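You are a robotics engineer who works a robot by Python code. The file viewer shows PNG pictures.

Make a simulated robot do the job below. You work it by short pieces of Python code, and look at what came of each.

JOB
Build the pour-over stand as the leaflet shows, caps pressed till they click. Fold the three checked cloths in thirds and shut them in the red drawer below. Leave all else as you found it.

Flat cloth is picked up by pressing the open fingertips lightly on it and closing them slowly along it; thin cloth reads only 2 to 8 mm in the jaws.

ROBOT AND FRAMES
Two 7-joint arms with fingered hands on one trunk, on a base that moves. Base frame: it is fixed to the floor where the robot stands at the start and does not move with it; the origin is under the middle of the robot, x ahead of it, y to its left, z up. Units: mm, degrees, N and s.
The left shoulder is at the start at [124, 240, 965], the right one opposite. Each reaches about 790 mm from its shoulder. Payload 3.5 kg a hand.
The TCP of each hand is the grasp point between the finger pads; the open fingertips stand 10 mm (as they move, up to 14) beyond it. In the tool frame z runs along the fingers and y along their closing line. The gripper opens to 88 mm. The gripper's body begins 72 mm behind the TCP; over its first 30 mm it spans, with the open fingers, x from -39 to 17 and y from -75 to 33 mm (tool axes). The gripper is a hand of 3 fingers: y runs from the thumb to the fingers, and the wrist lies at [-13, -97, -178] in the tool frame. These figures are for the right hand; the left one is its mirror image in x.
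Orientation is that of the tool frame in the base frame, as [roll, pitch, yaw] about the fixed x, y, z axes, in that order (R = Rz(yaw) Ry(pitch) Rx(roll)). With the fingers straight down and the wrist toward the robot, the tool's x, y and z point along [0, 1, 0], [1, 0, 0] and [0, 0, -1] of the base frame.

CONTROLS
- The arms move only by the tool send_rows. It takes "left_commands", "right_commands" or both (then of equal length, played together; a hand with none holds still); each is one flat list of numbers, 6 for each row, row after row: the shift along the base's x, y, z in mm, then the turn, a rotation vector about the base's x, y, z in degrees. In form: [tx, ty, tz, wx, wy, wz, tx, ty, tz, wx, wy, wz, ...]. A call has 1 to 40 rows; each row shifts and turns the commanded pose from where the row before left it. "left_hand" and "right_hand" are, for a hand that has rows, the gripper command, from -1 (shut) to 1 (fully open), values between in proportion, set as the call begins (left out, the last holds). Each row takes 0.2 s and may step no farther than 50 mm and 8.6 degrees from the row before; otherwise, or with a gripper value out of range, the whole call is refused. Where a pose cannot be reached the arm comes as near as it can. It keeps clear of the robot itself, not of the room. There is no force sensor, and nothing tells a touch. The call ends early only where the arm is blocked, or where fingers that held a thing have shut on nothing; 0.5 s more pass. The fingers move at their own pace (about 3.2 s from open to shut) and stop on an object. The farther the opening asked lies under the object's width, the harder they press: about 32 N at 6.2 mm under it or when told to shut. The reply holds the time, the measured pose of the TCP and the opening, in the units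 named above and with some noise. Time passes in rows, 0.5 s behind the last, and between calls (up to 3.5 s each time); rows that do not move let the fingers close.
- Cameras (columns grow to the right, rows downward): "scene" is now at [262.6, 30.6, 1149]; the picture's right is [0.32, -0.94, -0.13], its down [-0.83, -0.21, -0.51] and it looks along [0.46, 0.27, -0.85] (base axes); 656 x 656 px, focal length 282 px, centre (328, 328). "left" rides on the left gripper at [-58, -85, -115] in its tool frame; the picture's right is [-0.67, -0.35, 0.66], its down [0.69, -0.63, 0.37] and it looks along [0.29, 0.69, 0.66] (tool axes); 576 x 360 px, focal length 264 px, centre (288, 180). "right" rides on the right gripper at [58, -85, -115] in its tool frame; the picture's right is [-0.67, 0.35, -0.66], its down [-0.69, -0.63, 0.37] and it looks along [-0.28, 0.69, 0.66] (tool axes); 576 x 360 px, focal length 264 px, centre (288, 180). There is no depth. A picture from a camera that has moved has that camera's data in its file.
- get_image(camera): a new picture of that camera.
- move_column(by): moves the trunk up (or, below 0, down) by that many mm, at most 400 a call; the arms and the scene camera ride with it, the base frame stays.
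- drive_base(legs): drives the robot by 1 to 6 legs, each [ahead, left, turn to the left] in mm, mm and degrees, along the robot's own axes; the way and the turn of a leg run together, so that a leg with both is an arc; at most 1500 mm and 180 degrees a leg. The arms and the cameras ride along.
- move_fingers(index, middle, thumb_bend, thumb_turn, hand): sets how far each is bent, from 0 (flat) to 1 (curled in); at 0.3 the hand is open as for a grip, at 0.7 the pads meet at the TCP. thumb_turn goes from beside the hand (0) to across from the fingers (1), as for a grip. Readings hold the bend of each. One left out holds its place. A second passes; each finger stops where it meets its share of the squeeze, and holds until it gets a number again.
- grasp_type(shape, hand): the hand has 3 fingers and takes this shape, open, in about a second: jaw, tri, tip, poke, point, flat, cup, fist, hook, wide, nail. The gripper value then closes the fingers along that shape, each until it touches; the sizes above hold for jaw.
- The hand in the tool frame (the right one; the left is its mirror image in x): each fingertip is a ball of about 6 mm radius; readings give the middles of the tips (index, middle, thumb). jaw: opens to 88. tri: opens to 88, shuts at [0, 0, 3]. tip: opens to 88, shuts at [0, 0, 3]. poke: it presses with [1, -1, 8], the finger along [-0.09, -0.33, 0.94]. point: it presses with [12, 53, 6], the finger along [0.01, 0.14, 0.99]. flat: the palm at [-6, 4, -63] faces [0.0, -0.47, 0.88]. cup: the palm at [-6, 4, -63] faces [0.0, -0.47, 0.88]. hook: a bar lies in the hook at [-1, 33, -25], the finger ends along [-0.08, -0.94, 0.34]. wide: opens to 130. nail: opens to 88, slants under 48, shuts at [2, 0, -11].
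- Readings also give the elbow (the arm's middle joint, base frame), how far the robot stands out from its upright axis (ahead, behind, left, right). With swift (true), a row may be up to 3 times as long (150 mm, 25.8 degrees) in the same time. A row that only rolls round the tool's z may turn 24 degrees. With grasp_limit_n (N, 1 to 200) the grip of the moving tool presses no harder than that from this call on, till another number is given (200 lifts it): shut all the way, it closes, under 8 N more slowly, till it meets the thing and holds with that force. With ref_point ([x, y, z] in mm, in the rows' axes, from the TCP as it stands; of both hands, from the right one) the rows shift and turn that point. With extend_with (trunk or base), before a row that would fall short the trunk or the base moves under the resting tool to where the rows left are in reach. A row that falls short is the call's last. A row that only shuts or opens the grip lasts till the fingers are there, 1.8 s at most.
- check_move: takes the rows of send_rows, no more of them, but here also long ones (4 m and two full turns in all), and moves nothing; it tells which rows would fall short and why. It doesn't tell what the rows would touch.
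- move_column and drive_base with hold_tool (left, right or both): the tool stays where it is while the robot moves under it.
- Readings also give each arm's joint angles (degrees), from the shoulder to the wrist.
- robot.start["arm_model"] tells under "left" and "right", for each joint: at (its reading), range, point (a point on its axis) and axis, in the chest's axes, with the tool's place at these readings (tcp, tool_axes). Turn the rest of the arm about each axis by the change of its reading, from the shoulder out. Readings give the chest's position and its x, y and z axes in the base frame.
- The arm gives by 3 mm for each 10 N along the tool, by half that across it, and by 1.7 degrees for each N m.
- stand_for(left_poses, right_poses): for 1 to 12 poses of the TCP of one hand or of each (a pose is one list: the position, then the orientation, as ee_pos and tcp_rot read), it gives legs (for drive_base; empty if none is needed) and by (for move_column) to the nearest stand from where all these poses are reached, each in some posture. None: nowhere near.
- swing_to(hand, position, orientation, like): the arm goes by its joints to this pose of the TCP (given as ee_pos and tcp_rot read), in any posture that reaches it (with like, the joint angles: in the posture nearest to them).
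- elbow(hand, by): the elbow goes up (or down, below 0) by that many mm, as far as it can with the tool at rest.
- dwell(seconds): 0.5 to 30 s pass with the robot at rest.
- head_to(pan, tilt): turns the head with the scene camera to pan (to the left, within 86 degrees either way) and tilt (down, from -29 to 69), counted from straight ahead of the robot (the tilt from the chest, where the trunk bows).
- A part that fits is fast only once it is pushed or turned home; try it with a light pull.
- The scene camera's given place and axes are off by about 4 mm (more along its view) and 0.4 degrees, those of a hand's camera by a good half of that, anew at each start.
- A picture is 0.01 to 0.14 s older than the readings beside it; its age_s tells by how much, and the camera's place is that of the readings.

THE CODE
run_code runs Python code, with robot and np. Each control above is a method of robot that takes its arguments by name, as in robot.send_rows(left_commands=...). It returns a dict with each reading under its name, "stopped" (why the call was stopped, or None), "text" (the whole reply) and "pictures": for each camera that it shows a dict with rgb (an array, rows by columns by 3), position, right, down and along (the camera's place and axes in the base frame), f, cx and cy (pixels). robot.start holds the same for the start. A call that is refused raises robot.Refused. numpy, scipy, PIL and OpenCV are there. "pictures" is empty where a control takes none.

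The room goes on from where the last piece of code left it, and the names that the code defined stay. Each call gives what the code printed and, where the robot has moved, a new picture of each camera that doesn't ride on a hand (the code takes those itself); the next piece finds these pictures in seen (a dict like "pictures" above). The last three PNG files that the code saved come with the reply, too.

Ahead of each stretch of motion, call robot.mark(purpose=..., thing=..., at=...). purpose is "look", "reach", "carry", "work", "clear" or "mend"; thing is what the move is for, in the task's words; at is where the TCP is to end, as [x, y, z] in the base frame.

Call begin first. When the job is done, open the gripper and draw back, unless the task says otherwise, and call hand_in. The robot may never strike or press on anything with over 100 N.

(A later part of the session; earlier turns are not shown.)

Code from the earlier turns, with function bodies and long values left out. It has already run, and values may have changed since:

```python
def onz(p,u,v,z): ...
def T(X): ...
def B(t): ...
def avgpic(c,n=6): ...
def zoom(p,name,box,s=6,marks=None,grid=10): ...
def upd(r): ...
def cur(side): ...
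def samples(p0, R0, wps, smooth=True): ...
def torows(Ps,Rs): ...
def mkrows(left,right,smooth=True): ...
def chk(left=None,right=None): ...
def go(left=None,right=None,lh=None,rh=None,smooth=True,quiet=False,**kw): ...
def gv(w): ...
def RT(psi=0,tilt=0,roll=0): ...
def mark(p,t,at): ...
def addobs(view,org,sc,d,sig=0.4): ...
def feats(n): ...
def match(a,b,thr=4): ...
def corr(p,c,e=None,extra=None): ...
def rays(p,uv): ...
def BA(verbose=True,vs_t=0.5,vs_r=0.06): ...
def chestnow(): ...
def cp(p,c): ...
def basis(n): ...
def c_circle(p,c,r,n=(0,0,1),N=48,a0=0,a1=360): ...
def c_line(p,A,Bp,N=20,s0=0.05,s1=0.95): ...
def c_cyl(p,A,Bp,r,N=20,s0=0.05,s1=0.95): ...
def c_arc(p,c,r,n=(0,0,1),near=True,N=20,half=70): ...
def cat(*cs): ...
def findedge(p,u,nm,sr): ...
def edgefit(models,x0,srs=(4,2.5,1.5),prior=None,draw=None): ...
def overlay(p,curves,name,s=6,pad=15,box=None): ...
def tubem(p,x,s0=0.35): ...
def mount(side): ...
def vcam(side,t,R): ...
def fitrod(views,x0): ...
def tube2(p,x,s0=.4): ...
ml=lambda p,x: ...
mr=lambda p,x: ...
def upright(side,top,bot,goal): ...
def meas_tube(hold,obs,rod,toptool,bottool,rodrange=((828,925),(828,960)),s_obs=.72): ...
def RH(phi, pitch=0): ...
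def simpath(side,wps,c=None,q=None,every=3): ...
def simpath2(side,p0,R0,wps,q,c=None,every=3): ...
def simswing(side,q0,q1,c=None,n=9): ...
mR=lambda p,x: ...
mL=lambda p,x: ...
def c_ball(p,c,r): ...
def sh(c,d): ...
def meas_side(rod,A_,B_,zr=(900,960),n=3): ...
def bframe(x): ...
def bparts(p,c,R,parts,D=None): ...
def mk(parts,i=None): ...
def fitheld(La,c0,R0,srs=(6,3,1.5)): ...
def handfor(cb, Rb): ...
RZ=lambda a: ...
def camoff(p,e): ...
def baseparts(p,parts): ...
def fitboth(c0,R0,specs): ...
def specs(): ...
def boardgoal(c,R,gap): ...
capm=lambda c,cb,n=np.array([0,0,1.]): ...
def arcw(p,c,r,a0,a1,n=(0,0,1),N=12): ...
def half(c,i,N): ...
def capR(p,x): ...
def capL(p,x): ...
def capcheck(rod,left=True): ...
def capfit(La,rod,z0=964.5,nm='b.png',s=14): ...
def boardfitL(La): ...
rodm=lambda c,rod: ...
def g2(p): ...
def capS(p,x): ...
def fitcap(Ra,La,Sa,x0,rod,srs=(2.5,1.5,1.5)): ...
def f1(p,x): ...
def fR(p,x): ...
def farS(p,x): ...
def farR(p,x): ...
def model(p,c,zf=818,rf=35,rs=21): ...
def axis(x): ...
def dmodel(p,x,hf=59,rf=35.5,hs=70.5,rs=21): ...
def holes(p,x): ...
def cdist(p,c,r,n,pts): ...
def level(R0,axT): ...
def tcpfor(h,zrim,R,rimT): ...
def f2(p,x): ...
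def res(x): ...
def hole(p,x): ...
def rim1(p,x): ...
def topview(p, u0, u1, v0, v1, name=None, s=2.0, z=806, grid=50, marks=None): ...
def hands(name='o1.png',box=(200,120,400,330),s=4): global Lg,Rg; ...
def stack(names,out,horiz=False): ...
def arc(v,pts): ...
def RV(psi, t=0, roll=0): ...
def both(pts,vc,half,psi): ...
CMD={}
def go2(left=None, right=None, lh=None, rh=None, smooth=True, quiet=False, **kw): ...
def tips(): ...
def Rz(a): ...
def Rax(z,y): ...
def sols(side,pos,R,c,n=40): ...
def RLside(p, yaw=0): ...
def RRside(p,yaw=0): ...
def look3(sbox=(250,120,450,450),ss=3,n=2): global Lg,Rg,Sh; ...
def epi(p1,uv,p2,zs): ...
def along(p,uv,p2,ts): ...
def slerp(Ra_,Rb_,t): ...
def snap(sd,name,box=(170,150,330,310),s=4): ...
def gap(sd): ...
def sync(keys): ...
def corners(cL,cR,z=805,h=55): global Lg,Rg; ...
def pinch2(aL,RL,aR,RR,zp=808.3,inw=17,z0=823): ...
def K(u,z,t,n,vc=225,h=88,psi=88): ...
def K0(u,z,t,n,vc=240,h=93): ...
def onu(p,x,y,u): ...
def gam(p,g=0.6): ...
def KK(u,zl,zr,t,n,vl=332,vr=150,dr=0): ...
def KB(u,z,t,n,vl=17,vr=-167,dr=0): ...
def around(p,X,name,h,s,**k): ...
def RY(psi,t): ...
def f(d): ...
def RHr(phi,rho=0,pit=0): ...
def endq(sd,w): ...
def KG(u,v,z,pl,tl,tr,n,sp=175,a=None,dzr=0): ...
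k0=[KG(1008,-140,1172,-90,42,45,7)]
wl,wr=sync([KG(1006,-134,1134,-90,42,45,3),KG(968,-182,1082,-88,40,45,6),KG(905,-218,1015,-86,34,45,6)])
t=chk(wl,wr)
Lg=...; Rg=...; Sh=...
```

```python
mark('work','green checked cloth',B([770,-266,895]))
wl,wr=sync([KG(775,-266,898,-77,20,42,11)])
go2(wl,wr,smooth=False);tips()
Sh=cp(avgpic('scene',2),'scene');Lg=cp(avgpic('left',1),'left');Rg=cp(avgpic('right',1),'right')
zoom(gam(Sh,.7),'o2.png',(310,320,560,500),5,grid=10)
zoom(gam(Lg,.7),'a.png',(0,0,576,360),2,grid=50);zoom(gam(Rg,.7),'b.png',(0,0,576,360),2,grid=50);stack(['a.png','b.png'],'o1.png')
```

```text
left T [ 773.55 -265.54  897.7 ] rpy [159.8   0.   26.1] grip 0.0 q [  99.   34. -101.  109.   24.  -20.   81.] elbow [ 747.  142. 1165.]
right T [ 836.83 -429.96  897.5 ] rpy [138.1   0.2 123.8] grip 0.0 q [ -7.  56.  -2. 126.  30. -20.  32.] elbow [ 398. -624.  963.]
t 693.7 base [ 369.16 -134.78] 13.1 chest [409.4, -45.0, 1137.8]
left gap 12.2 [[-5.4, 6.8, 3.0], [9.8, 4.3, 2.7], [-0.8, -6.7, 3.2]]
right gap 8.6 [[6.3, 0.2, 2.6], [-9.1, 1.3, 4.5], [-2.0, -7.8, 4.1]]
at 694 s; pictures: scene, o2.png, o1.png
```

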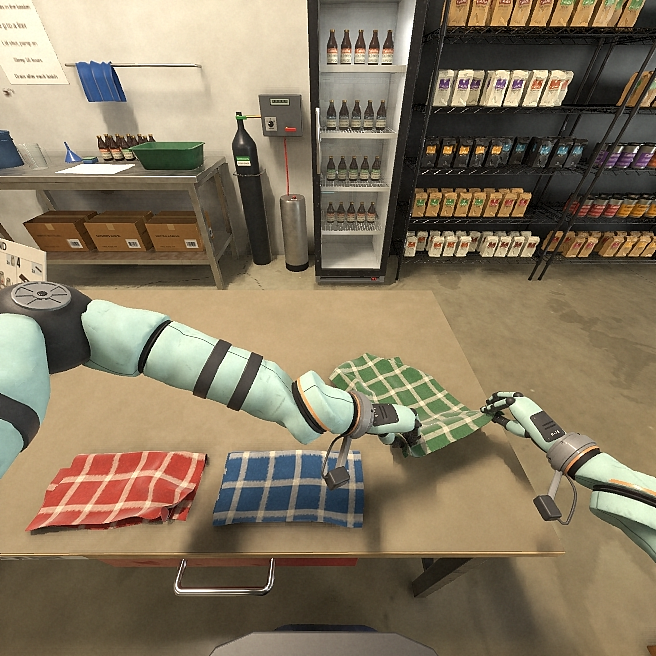

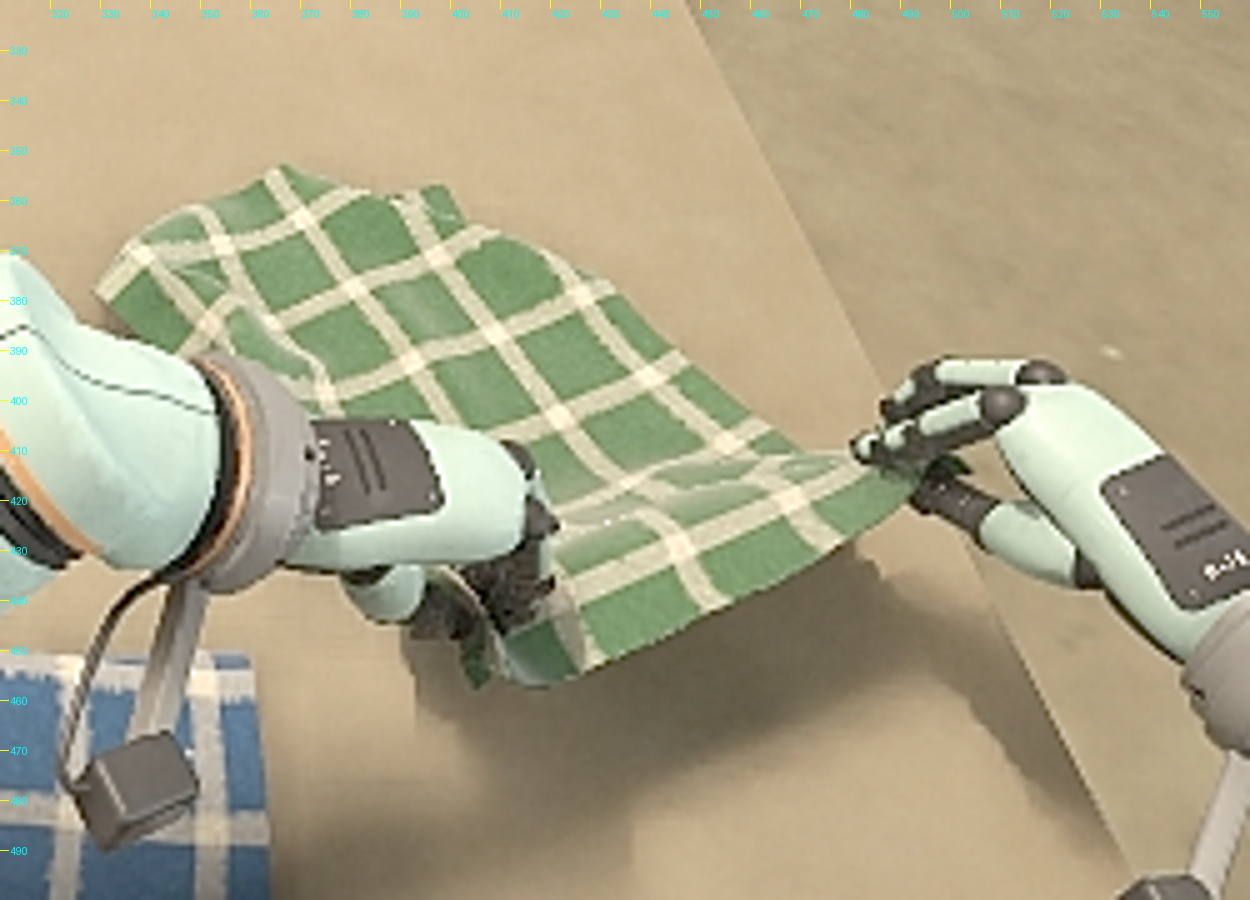

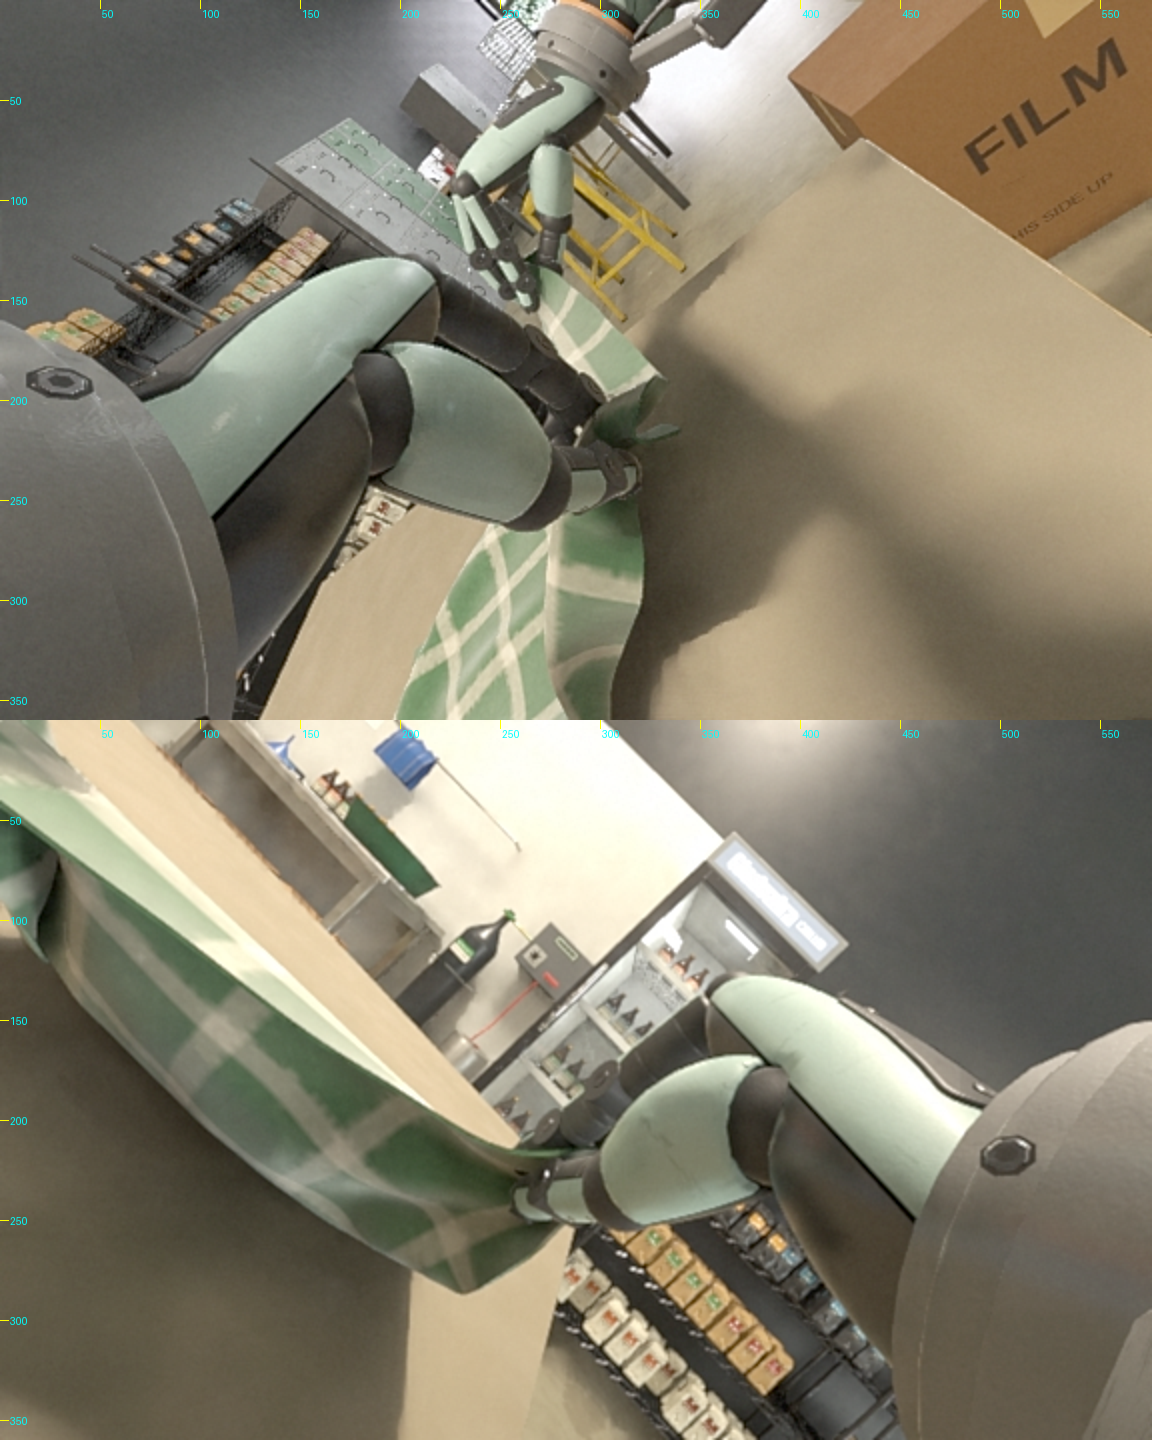

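```python
mark('work','green checked cloth',B([700,-302,816]))
wl,wr=sync([KG(724,-279,845,-71,6,40,5),([703,-298,822],RY(-69,0),[768,-450,824],RY(21,40),4),([699,-302,816],RY(-69,0),[762,-452,820],RY(21,40),2)])
t=chk(wl,wr)
if 'every row' in t:
    go2(wl,wr,smooth=False);tips()
    Sh=cp(avgpic('scene',2),'scene');Lg=cp(avgpic('left',1),'left');Rg=cp(avgpic('right',1),'right')
    zoom(gam(Sh,.7),'o2.png',(310,330,570,560),5,grid=10)
    zoom(gam(Lg,.7),'a.png',(0,0,576,360),2,grid=50);zoom(gam(Rg,.7),'b.png',(0,0,576,360),2,grid=50);stack(['a.png','b.png'],'o1.png')
```

```text
11 every row is in reach
left fingertips at the last pose, as now bent (base frame): [[750.0, -144.0, 812.0], [761.0, -134.0, 813.0], [745.0, -130.0, 813.0]]
right fingertips at the last pose, as now bent (base frame): [[843.0, -261.0, 818.0], [853.0, -273.0, 818.0], [843.0, -271.0, 812.0]]
left T [ 697.86 -300.9   815.7 ] rpy [-180.    -0.1   33.8] grip 0.0 q [ 107.   11. -108.  104.   50.  -41.   91.] elbow [ 739.   17. 1167.]
right T [ 762.24 -452.64  820.3 ] rpy [140.    0.  123.7] grip 0.0 q [-23.  53.  -3. 123.  22.  -2.  23.] elbow [ 324. -611.  972.]
t 697.1 base [ 369.16 -134.78] 13.1 chest [409.1, -45.6, 1137.8]
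left gap 12.3 [[-5.5, 6.7, 4.4], [9.9, 5.9, 3.8], [-1.3, -6.0, 3.1]]
right gap 8.4 [[6.3, 0.2, 2.6], [-9.0, 0.9, 4.9], [-2.0, -7.8, 4.1]]
at 697 s; pictures: scene, o2.png, o1.png
```

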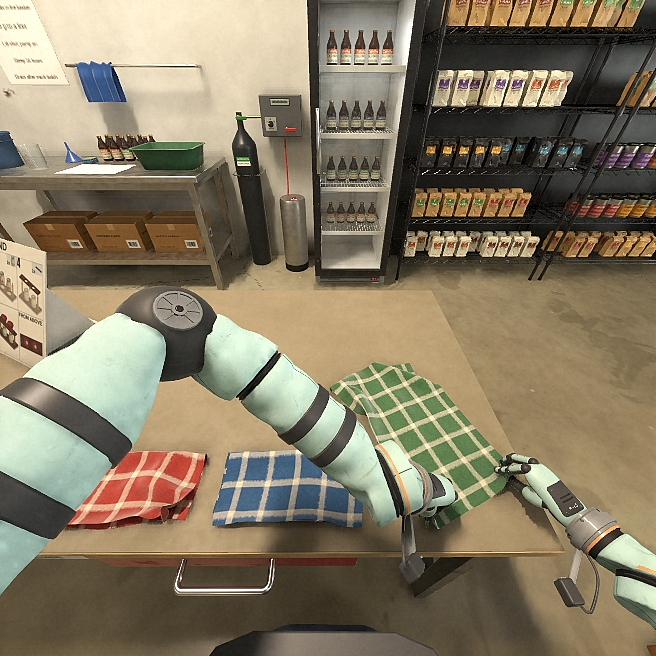

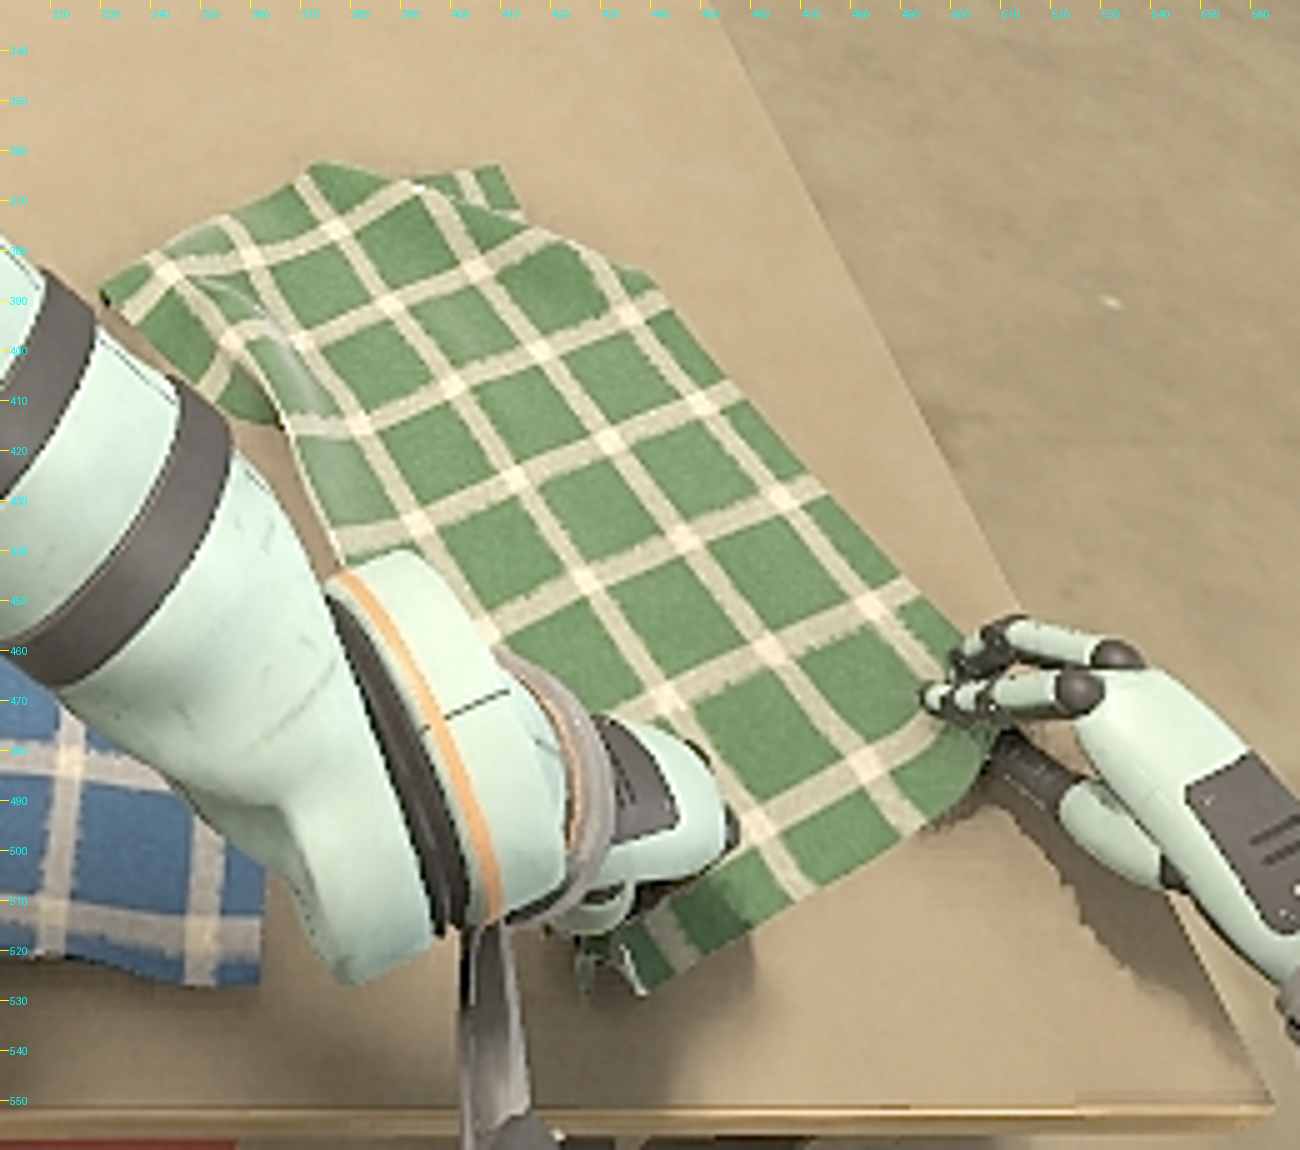

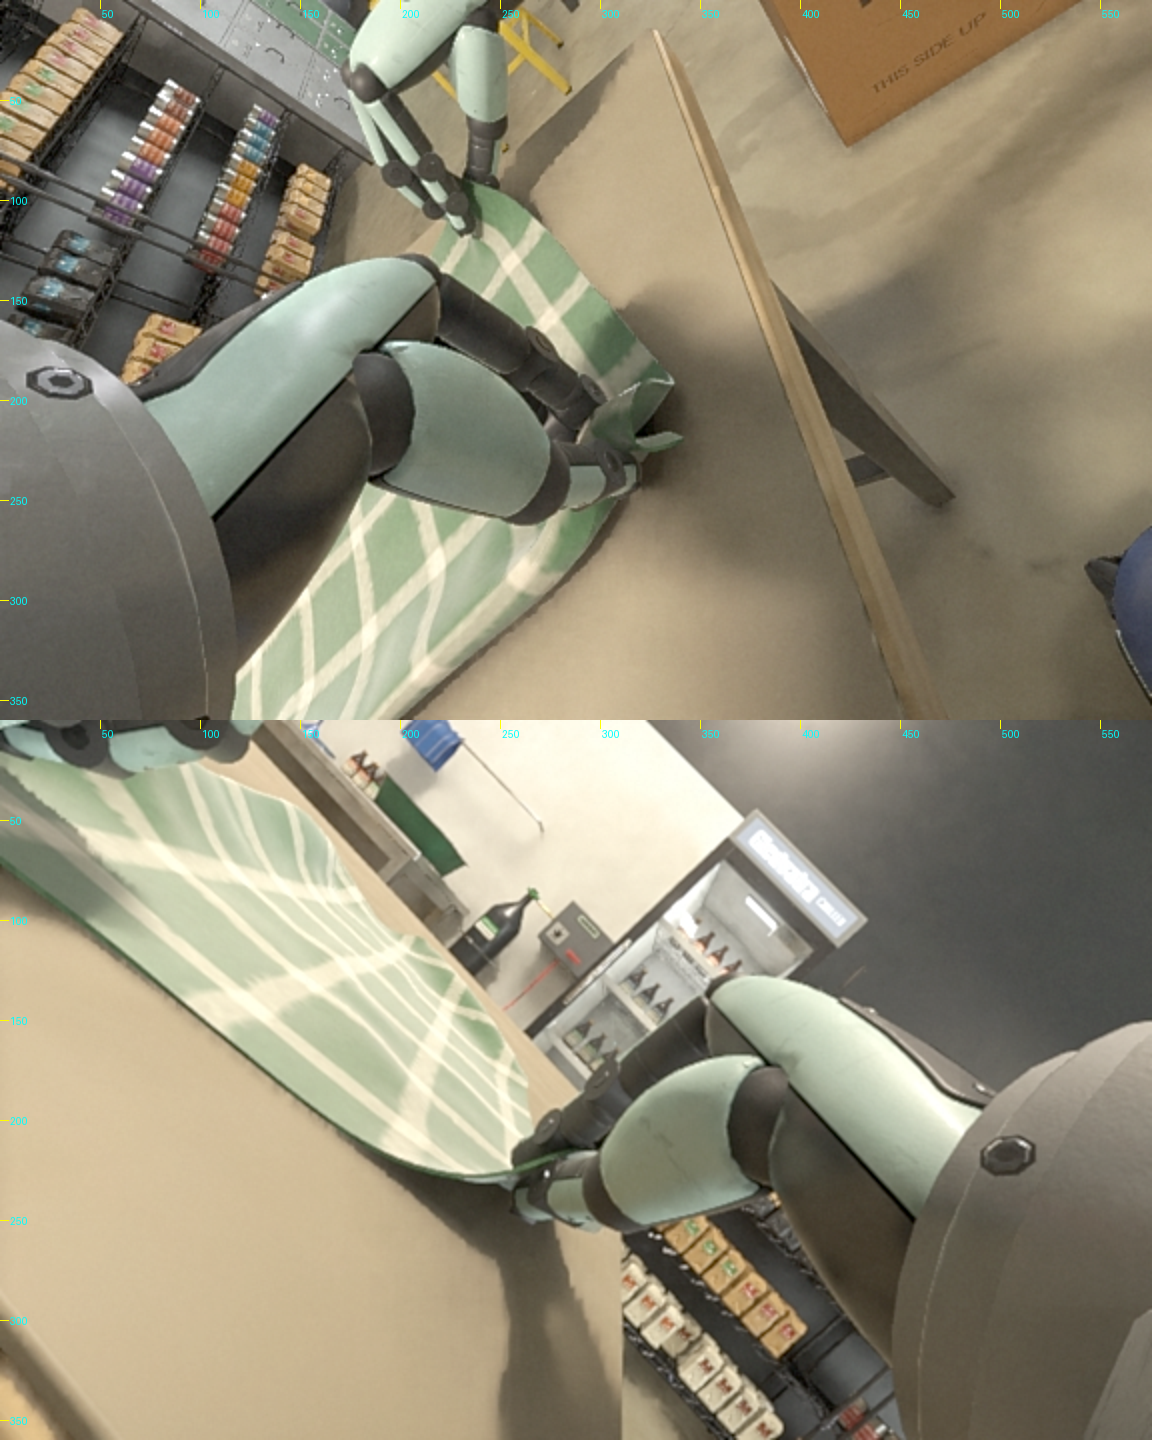

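```python
mark('clear','green checked cloth',B([720,-270,900]))
go2([(B([699,-302,815]),RY(-69,0),3),('wait',4)],None,lh=gv(38),smooth=False,quiet=True)
go2([(B([700,-298,860]),RY(-69,0),15),(B([715,-270,900]),RY(-45,8),15)],None)
Sh=cp(avgpic('scene',2),'scene');Lg=cp(avgpic('left',1),'left');Rg=cp(avgpic('right',1),'right')
zoom(gam(Sh,.7),'o2.png',(310,330,570,560),5,grid=10)
zoom(gam(Lg,.7),'a.png',(0,0,576,360),2,grid=50);zoom(gam(Rg,.7),'b.png',(0,0,576,360),2,grid=50);stack(['a.png','b.png'],'o1.png')
```

```text
left T [ 713.98 -269.13  899.7 ] rpy [172.2   0.1  58.1] grip 36.6 q [ 112.   20. -101.  120.   55.  -71.  124.] elbow [ 742.   51. 1209.]
right T [ 761.85 -452.55  820.2 ] rpy [139.9   0.  123.7] grip 0.0 q [-23.  53.  -3. 123.  22.  -2.  23.] elbow [ 323. -611.  972.]
t 700.6 base [ 369.16 -134.78] 13.1 chest [409.4, -45.4, 1136.7]
at 701 s; pictures: scene, o2.png, o1.png
```

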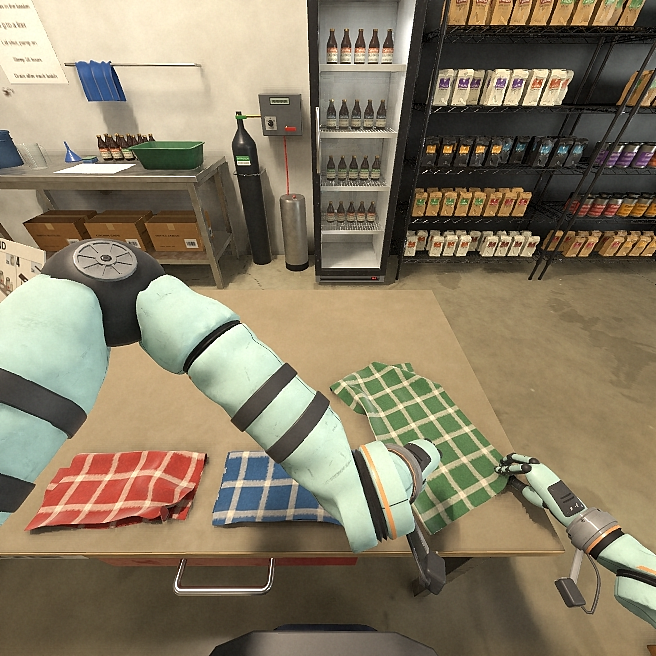

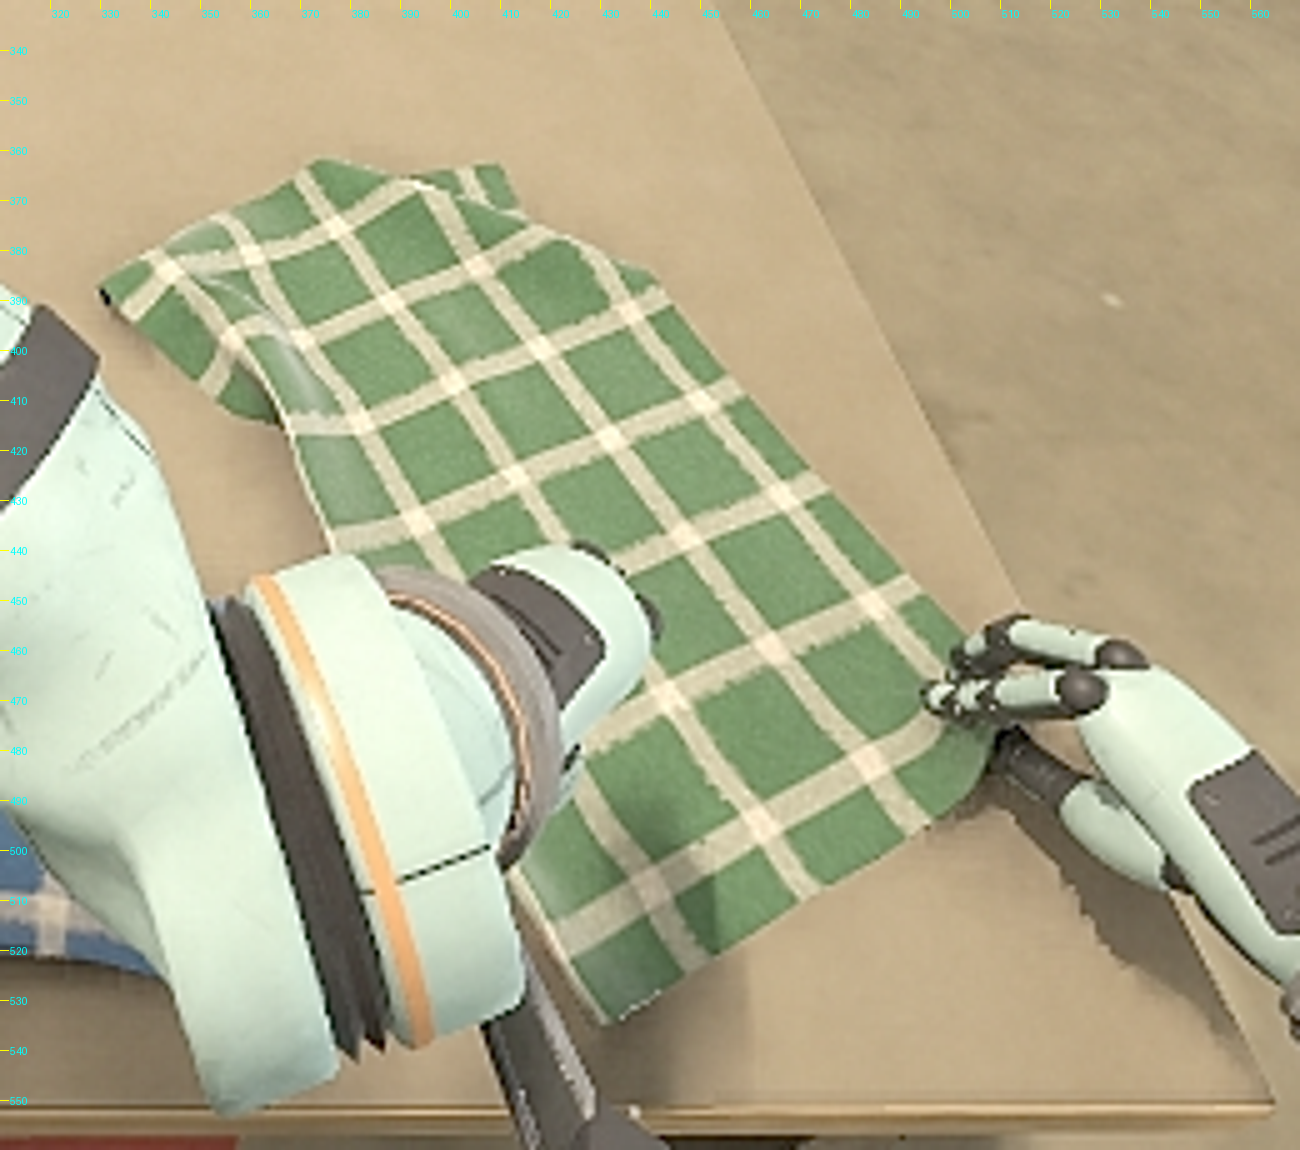

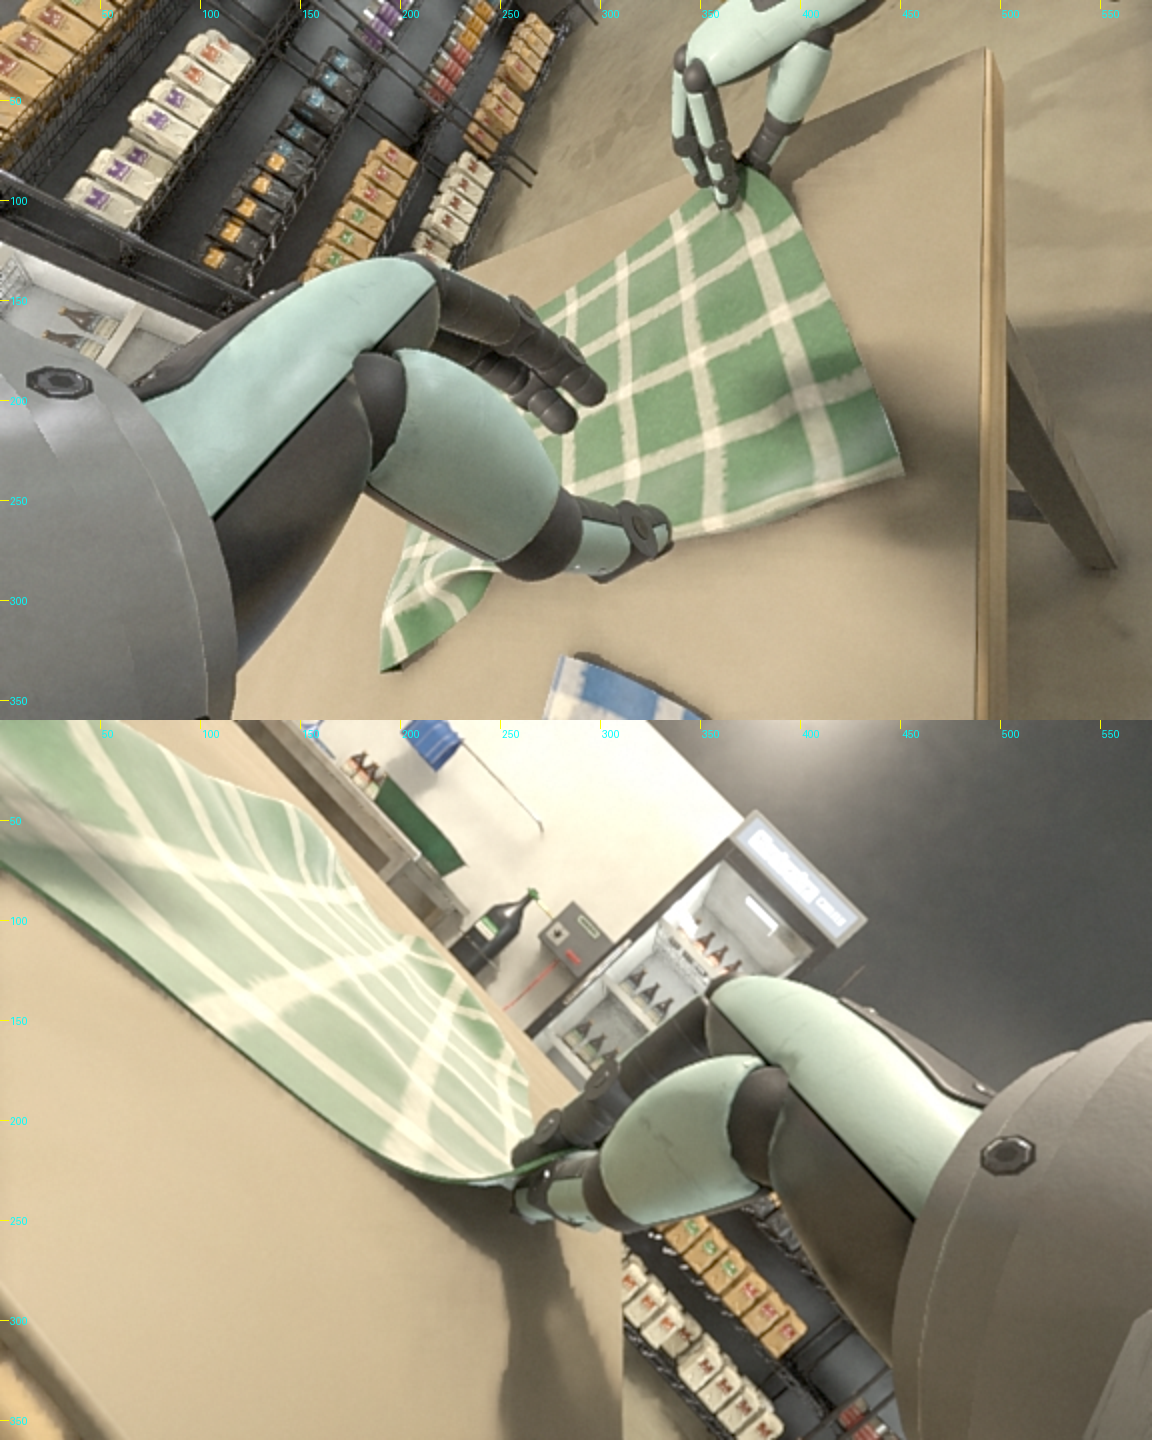

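```python
topview(Sh,640,1120,-510,-90,'o1.png',s=2.6,z=806,grid=25)
topview(Lg,640,1000,-400,-120,'o2.png',s=3,z=808,grid=25)
for xy in[(452,238),(413,246),(357,263),(411,200),(353,216),(313,234),(406,157),(350,171)]: print(xy,T(onz(Lg,*xy,807)).round(0))
```

```text
(452, 238) [ 668. -297.  807.]
(413, 246) [ 693. -289.  807.]
(357, 263) [ 737. -269.  807.]
(411, 200) [ 699. -326.  807.]
(353, 216) [ 751. -311.  807.]
(313, 234) [ 795. -290.  807.]
(406, 157) [ 709. -368.  807.]
(350, 171) [ 767. -361.  807.]
at 701 s; pictures: o1.png, o2.png
```

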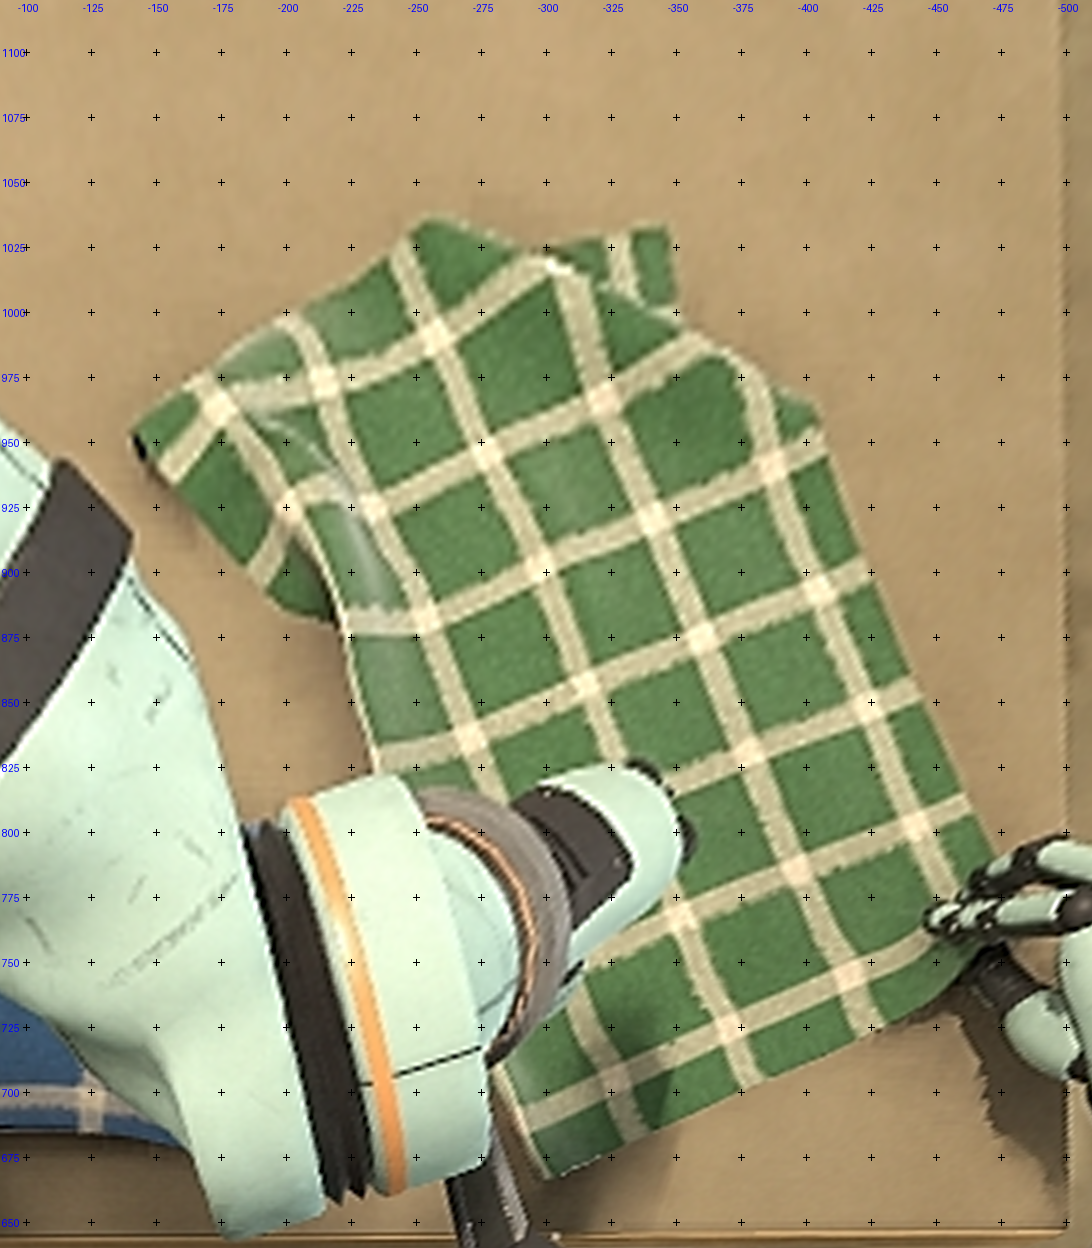

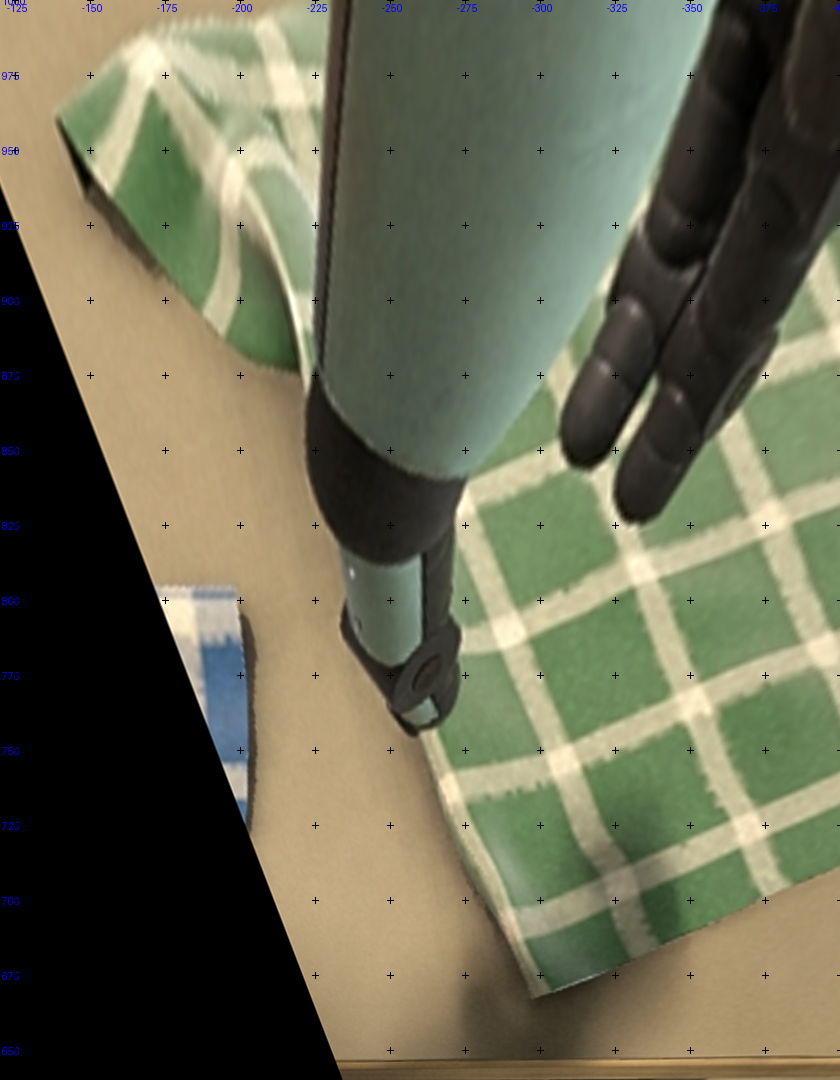

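```python
def pinch1(sd,a,R,zp=808.3,z0=825,open_=39):
    kw={'left':'lh','right':'rh'}[sd]
    def g(w,**k): return go2(**{sd:w},**k)
    g([(B([*a,z0]),R,18),(B([*a,zp]),R,6)],quiet=True,**{kw:gv(open_)})
    print('pressed',T(cur(sd)[0]),round(gap(sd),1))
    g([('wait',5)],grasp_limit_n=7,smooth=False,quiet=True,**{kw:gv(14)})
    g([('wait',5)],smooth=False,quiet=True,**{kw:-1});print('gap',round(gap(sd),1))
Rp=RY(-69,0);P=[781,-320]
mark('mend','green checked cloth',B([*P,808]))
go2([(B([*P,850]),Rp,20)],None,lh=gv(39),quiet=True)
pinch1('left',P,Rp)
go2([(B([P[0]+2,P[1]-4,888]),Rp,14)],None,smooth=False);tips()
Sh=cp(avgpic('scene',2),'scene');Lg=cp(avgpic('left',2),'left');Rg=cp(avgpic('right',2),'right')
zoom(gam(Sh,.7),'o2.png',(310,330,570,560),5,grid=10)
zoom(gam(Lg,.7),'a.png',(0,0,576,360),2,grid=50);zoom(gam(Rg,.7),'b.png',(0,0,576,360),2,grid=50);stack(['a.png','b.png'],'o1.png')
```

```text
pressed [ 780.07 -319.11  811.1 ] 50.7
gap 13.7
left T [ 781.82 -323.52  887.3 ] rpy [180.   0.  34.] grip 9.2 q [ 123.   11. -114.   90.   84.  -19.   57.] elbow [ 718.   -4. 1245.]
right T [ 761.68 -452.41  820.3 ] rpy [139.9  -0.1 123.8] grip 0.0 q [-23.  53.  -3. 123.  22.  -2.  23.] elbow [ 323. -611.  972.]
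t 709.2 base [ 369.16 -134.78] 13.1 chest [409.2, -45.7, 1137.6]
left gap 13.4 [[-4.6, 8.4, 1.9], [8.4, 7.5, 1.7], [-0.7, -5.4, 0.7]]
right gap 8.4 [[6.3, 0.2, 2.6], [-9.0, 0.9, 4.9], [-2.0, -7.8, 4.1]]
at 710 s; pictures: scene, o2.png, o1.png
```

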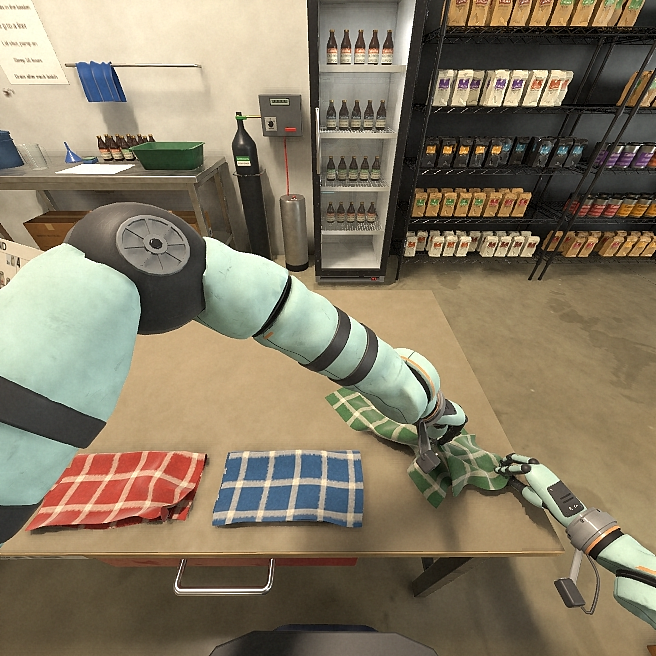

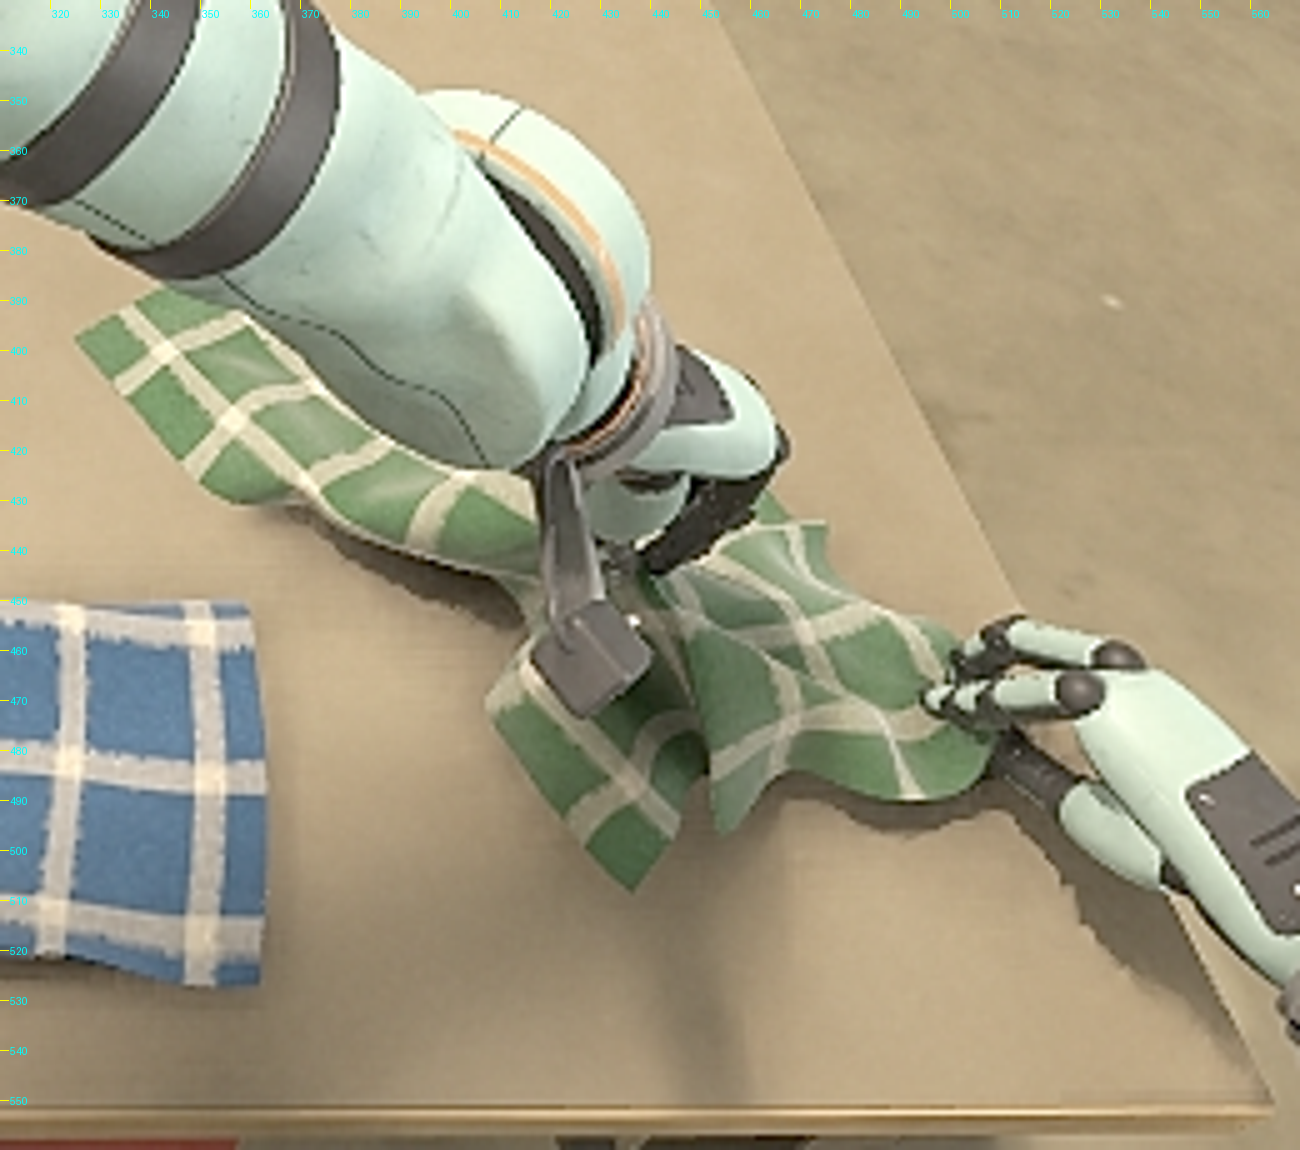

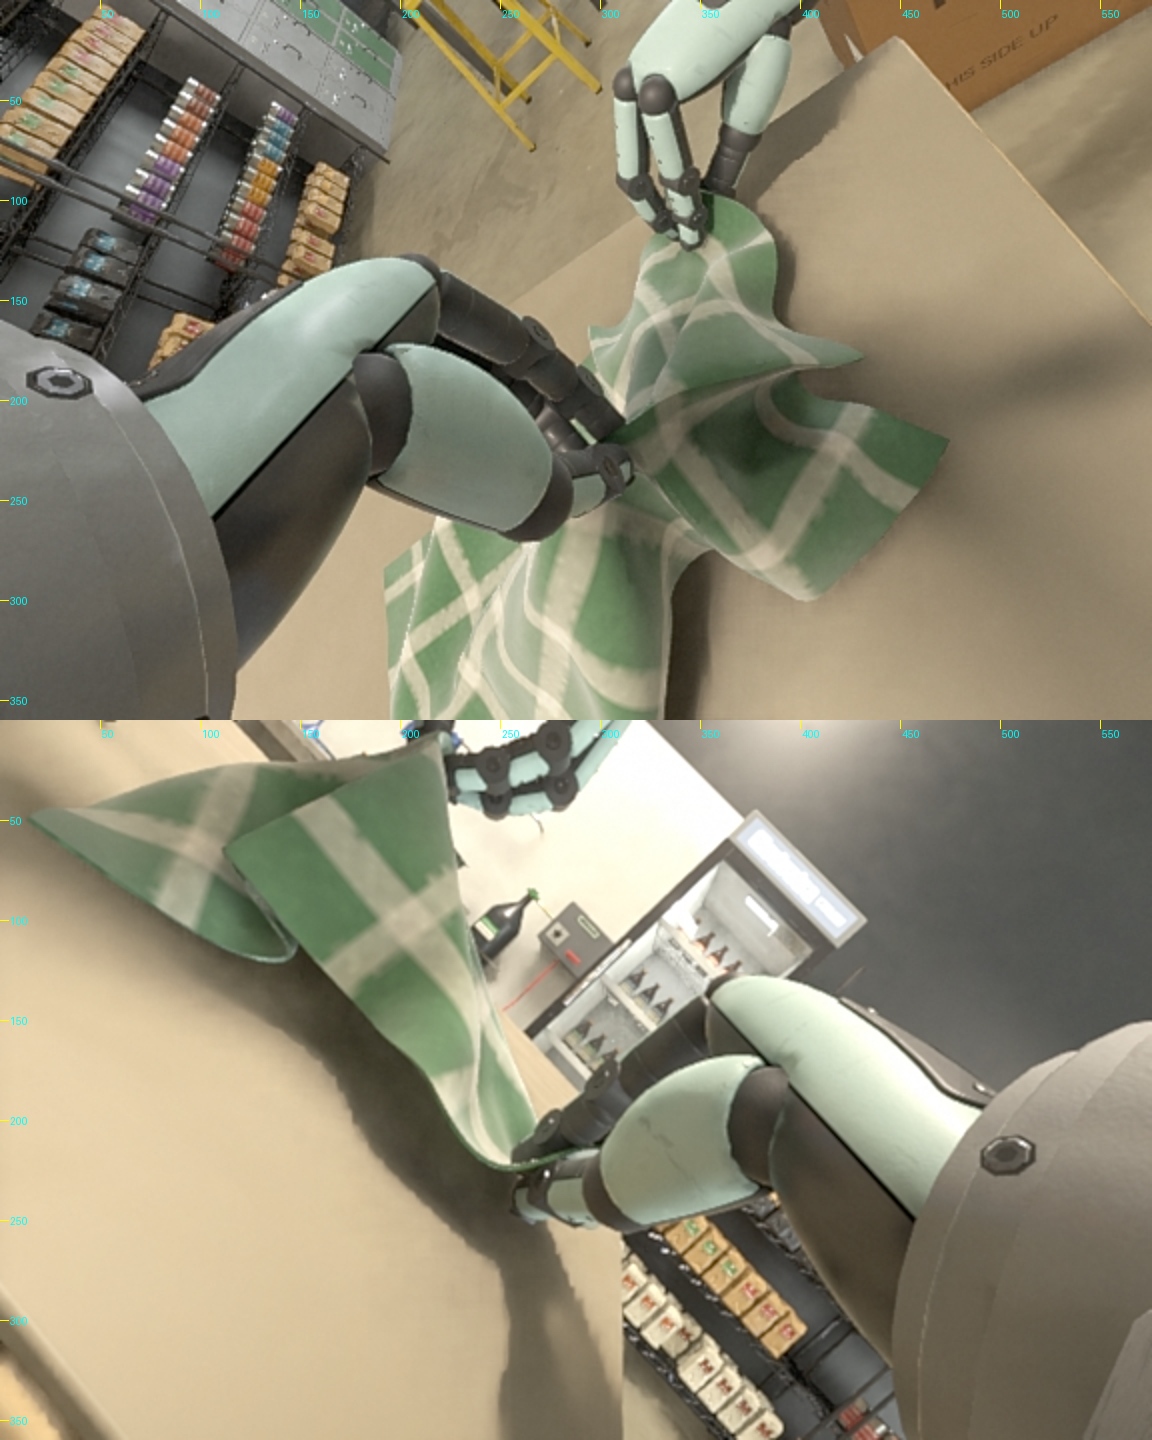

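```python
mark('mend','green checked cloth',B([865,-235,960]))
keys=[([805,-300,915],RY(-69,0),[787,-430,880],RY(21,40),4),([865,-235,960],RY(-69,0),[848,-364,945],RY(21,42),6)]
wl,wr=sync(keys)
t=chk(wl,wr)
if 'every row' in t:
    upd(robot.elbow(hand='left',by=-140));CMD.clear()
    wl,wr=sync(keys)
    go2(wl,wr,smooth=False);tips()
Sh=cp(avgpic('scene',2),'scene');Lg=cp(avgpic('left',2),'left');Rg=cp(avgpic('right',2),'right')
zoom(gam(Sh,.7),'o2.png',(290,310,530,500),5,grid=10)
zoom(gam(Lg,.7),'a.png',(0,0,576,360),2,grid=50);zoom(gam(Rg,.7),'b.png',(0,0,576,360),2,grid=50);stack(['a.png','b.png'],'o1.png')
```

```text
10 every row is in reach
left fingertips at the last pose, as now bent (base frame): [[896.0, -42.0, 958.0], [908.0, -34.0, 958.0], [893.0, -29.0, 959.0]]
right fingertips at the last pose, as now bent (base frame): [[907.0, -156.0, 942.0], [917.0, -167.0, 941.0], [907.0, -166.0, 936.0]]
left T [ 864.78 -234.82  959.8 ] rpy [-179.8    0.1   34. ] grip 9.0 q [ 94.  31. -73.  90. 100. -62.  27.] elbow [ 749.  134. 1144.]
right T [ 848.01 -363.36  944.5 ] rpy [138.1   0.  124.1] grip 0.0 q [  4.  48.  -6. 135.  32. -43.  40.] elbow [ 445. -597.  927.]
t 713.6 base [ 369.16 -134.78] 13.0 chest [410.5, -44.1, 1136.7]
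left gap 12.8 [[-5.6, 7.4, 2.7], [8.4, 7.5, 1.7], [-0.7, -5.4, 0.7]]
right gap 8.4 [[6.3, 0.2, 2.6], [-9.0, 0.9, 4.9], [-2.0, -7.8, 4.1]]
at 715 s; pictures: scene, o2.png, o1.png
```

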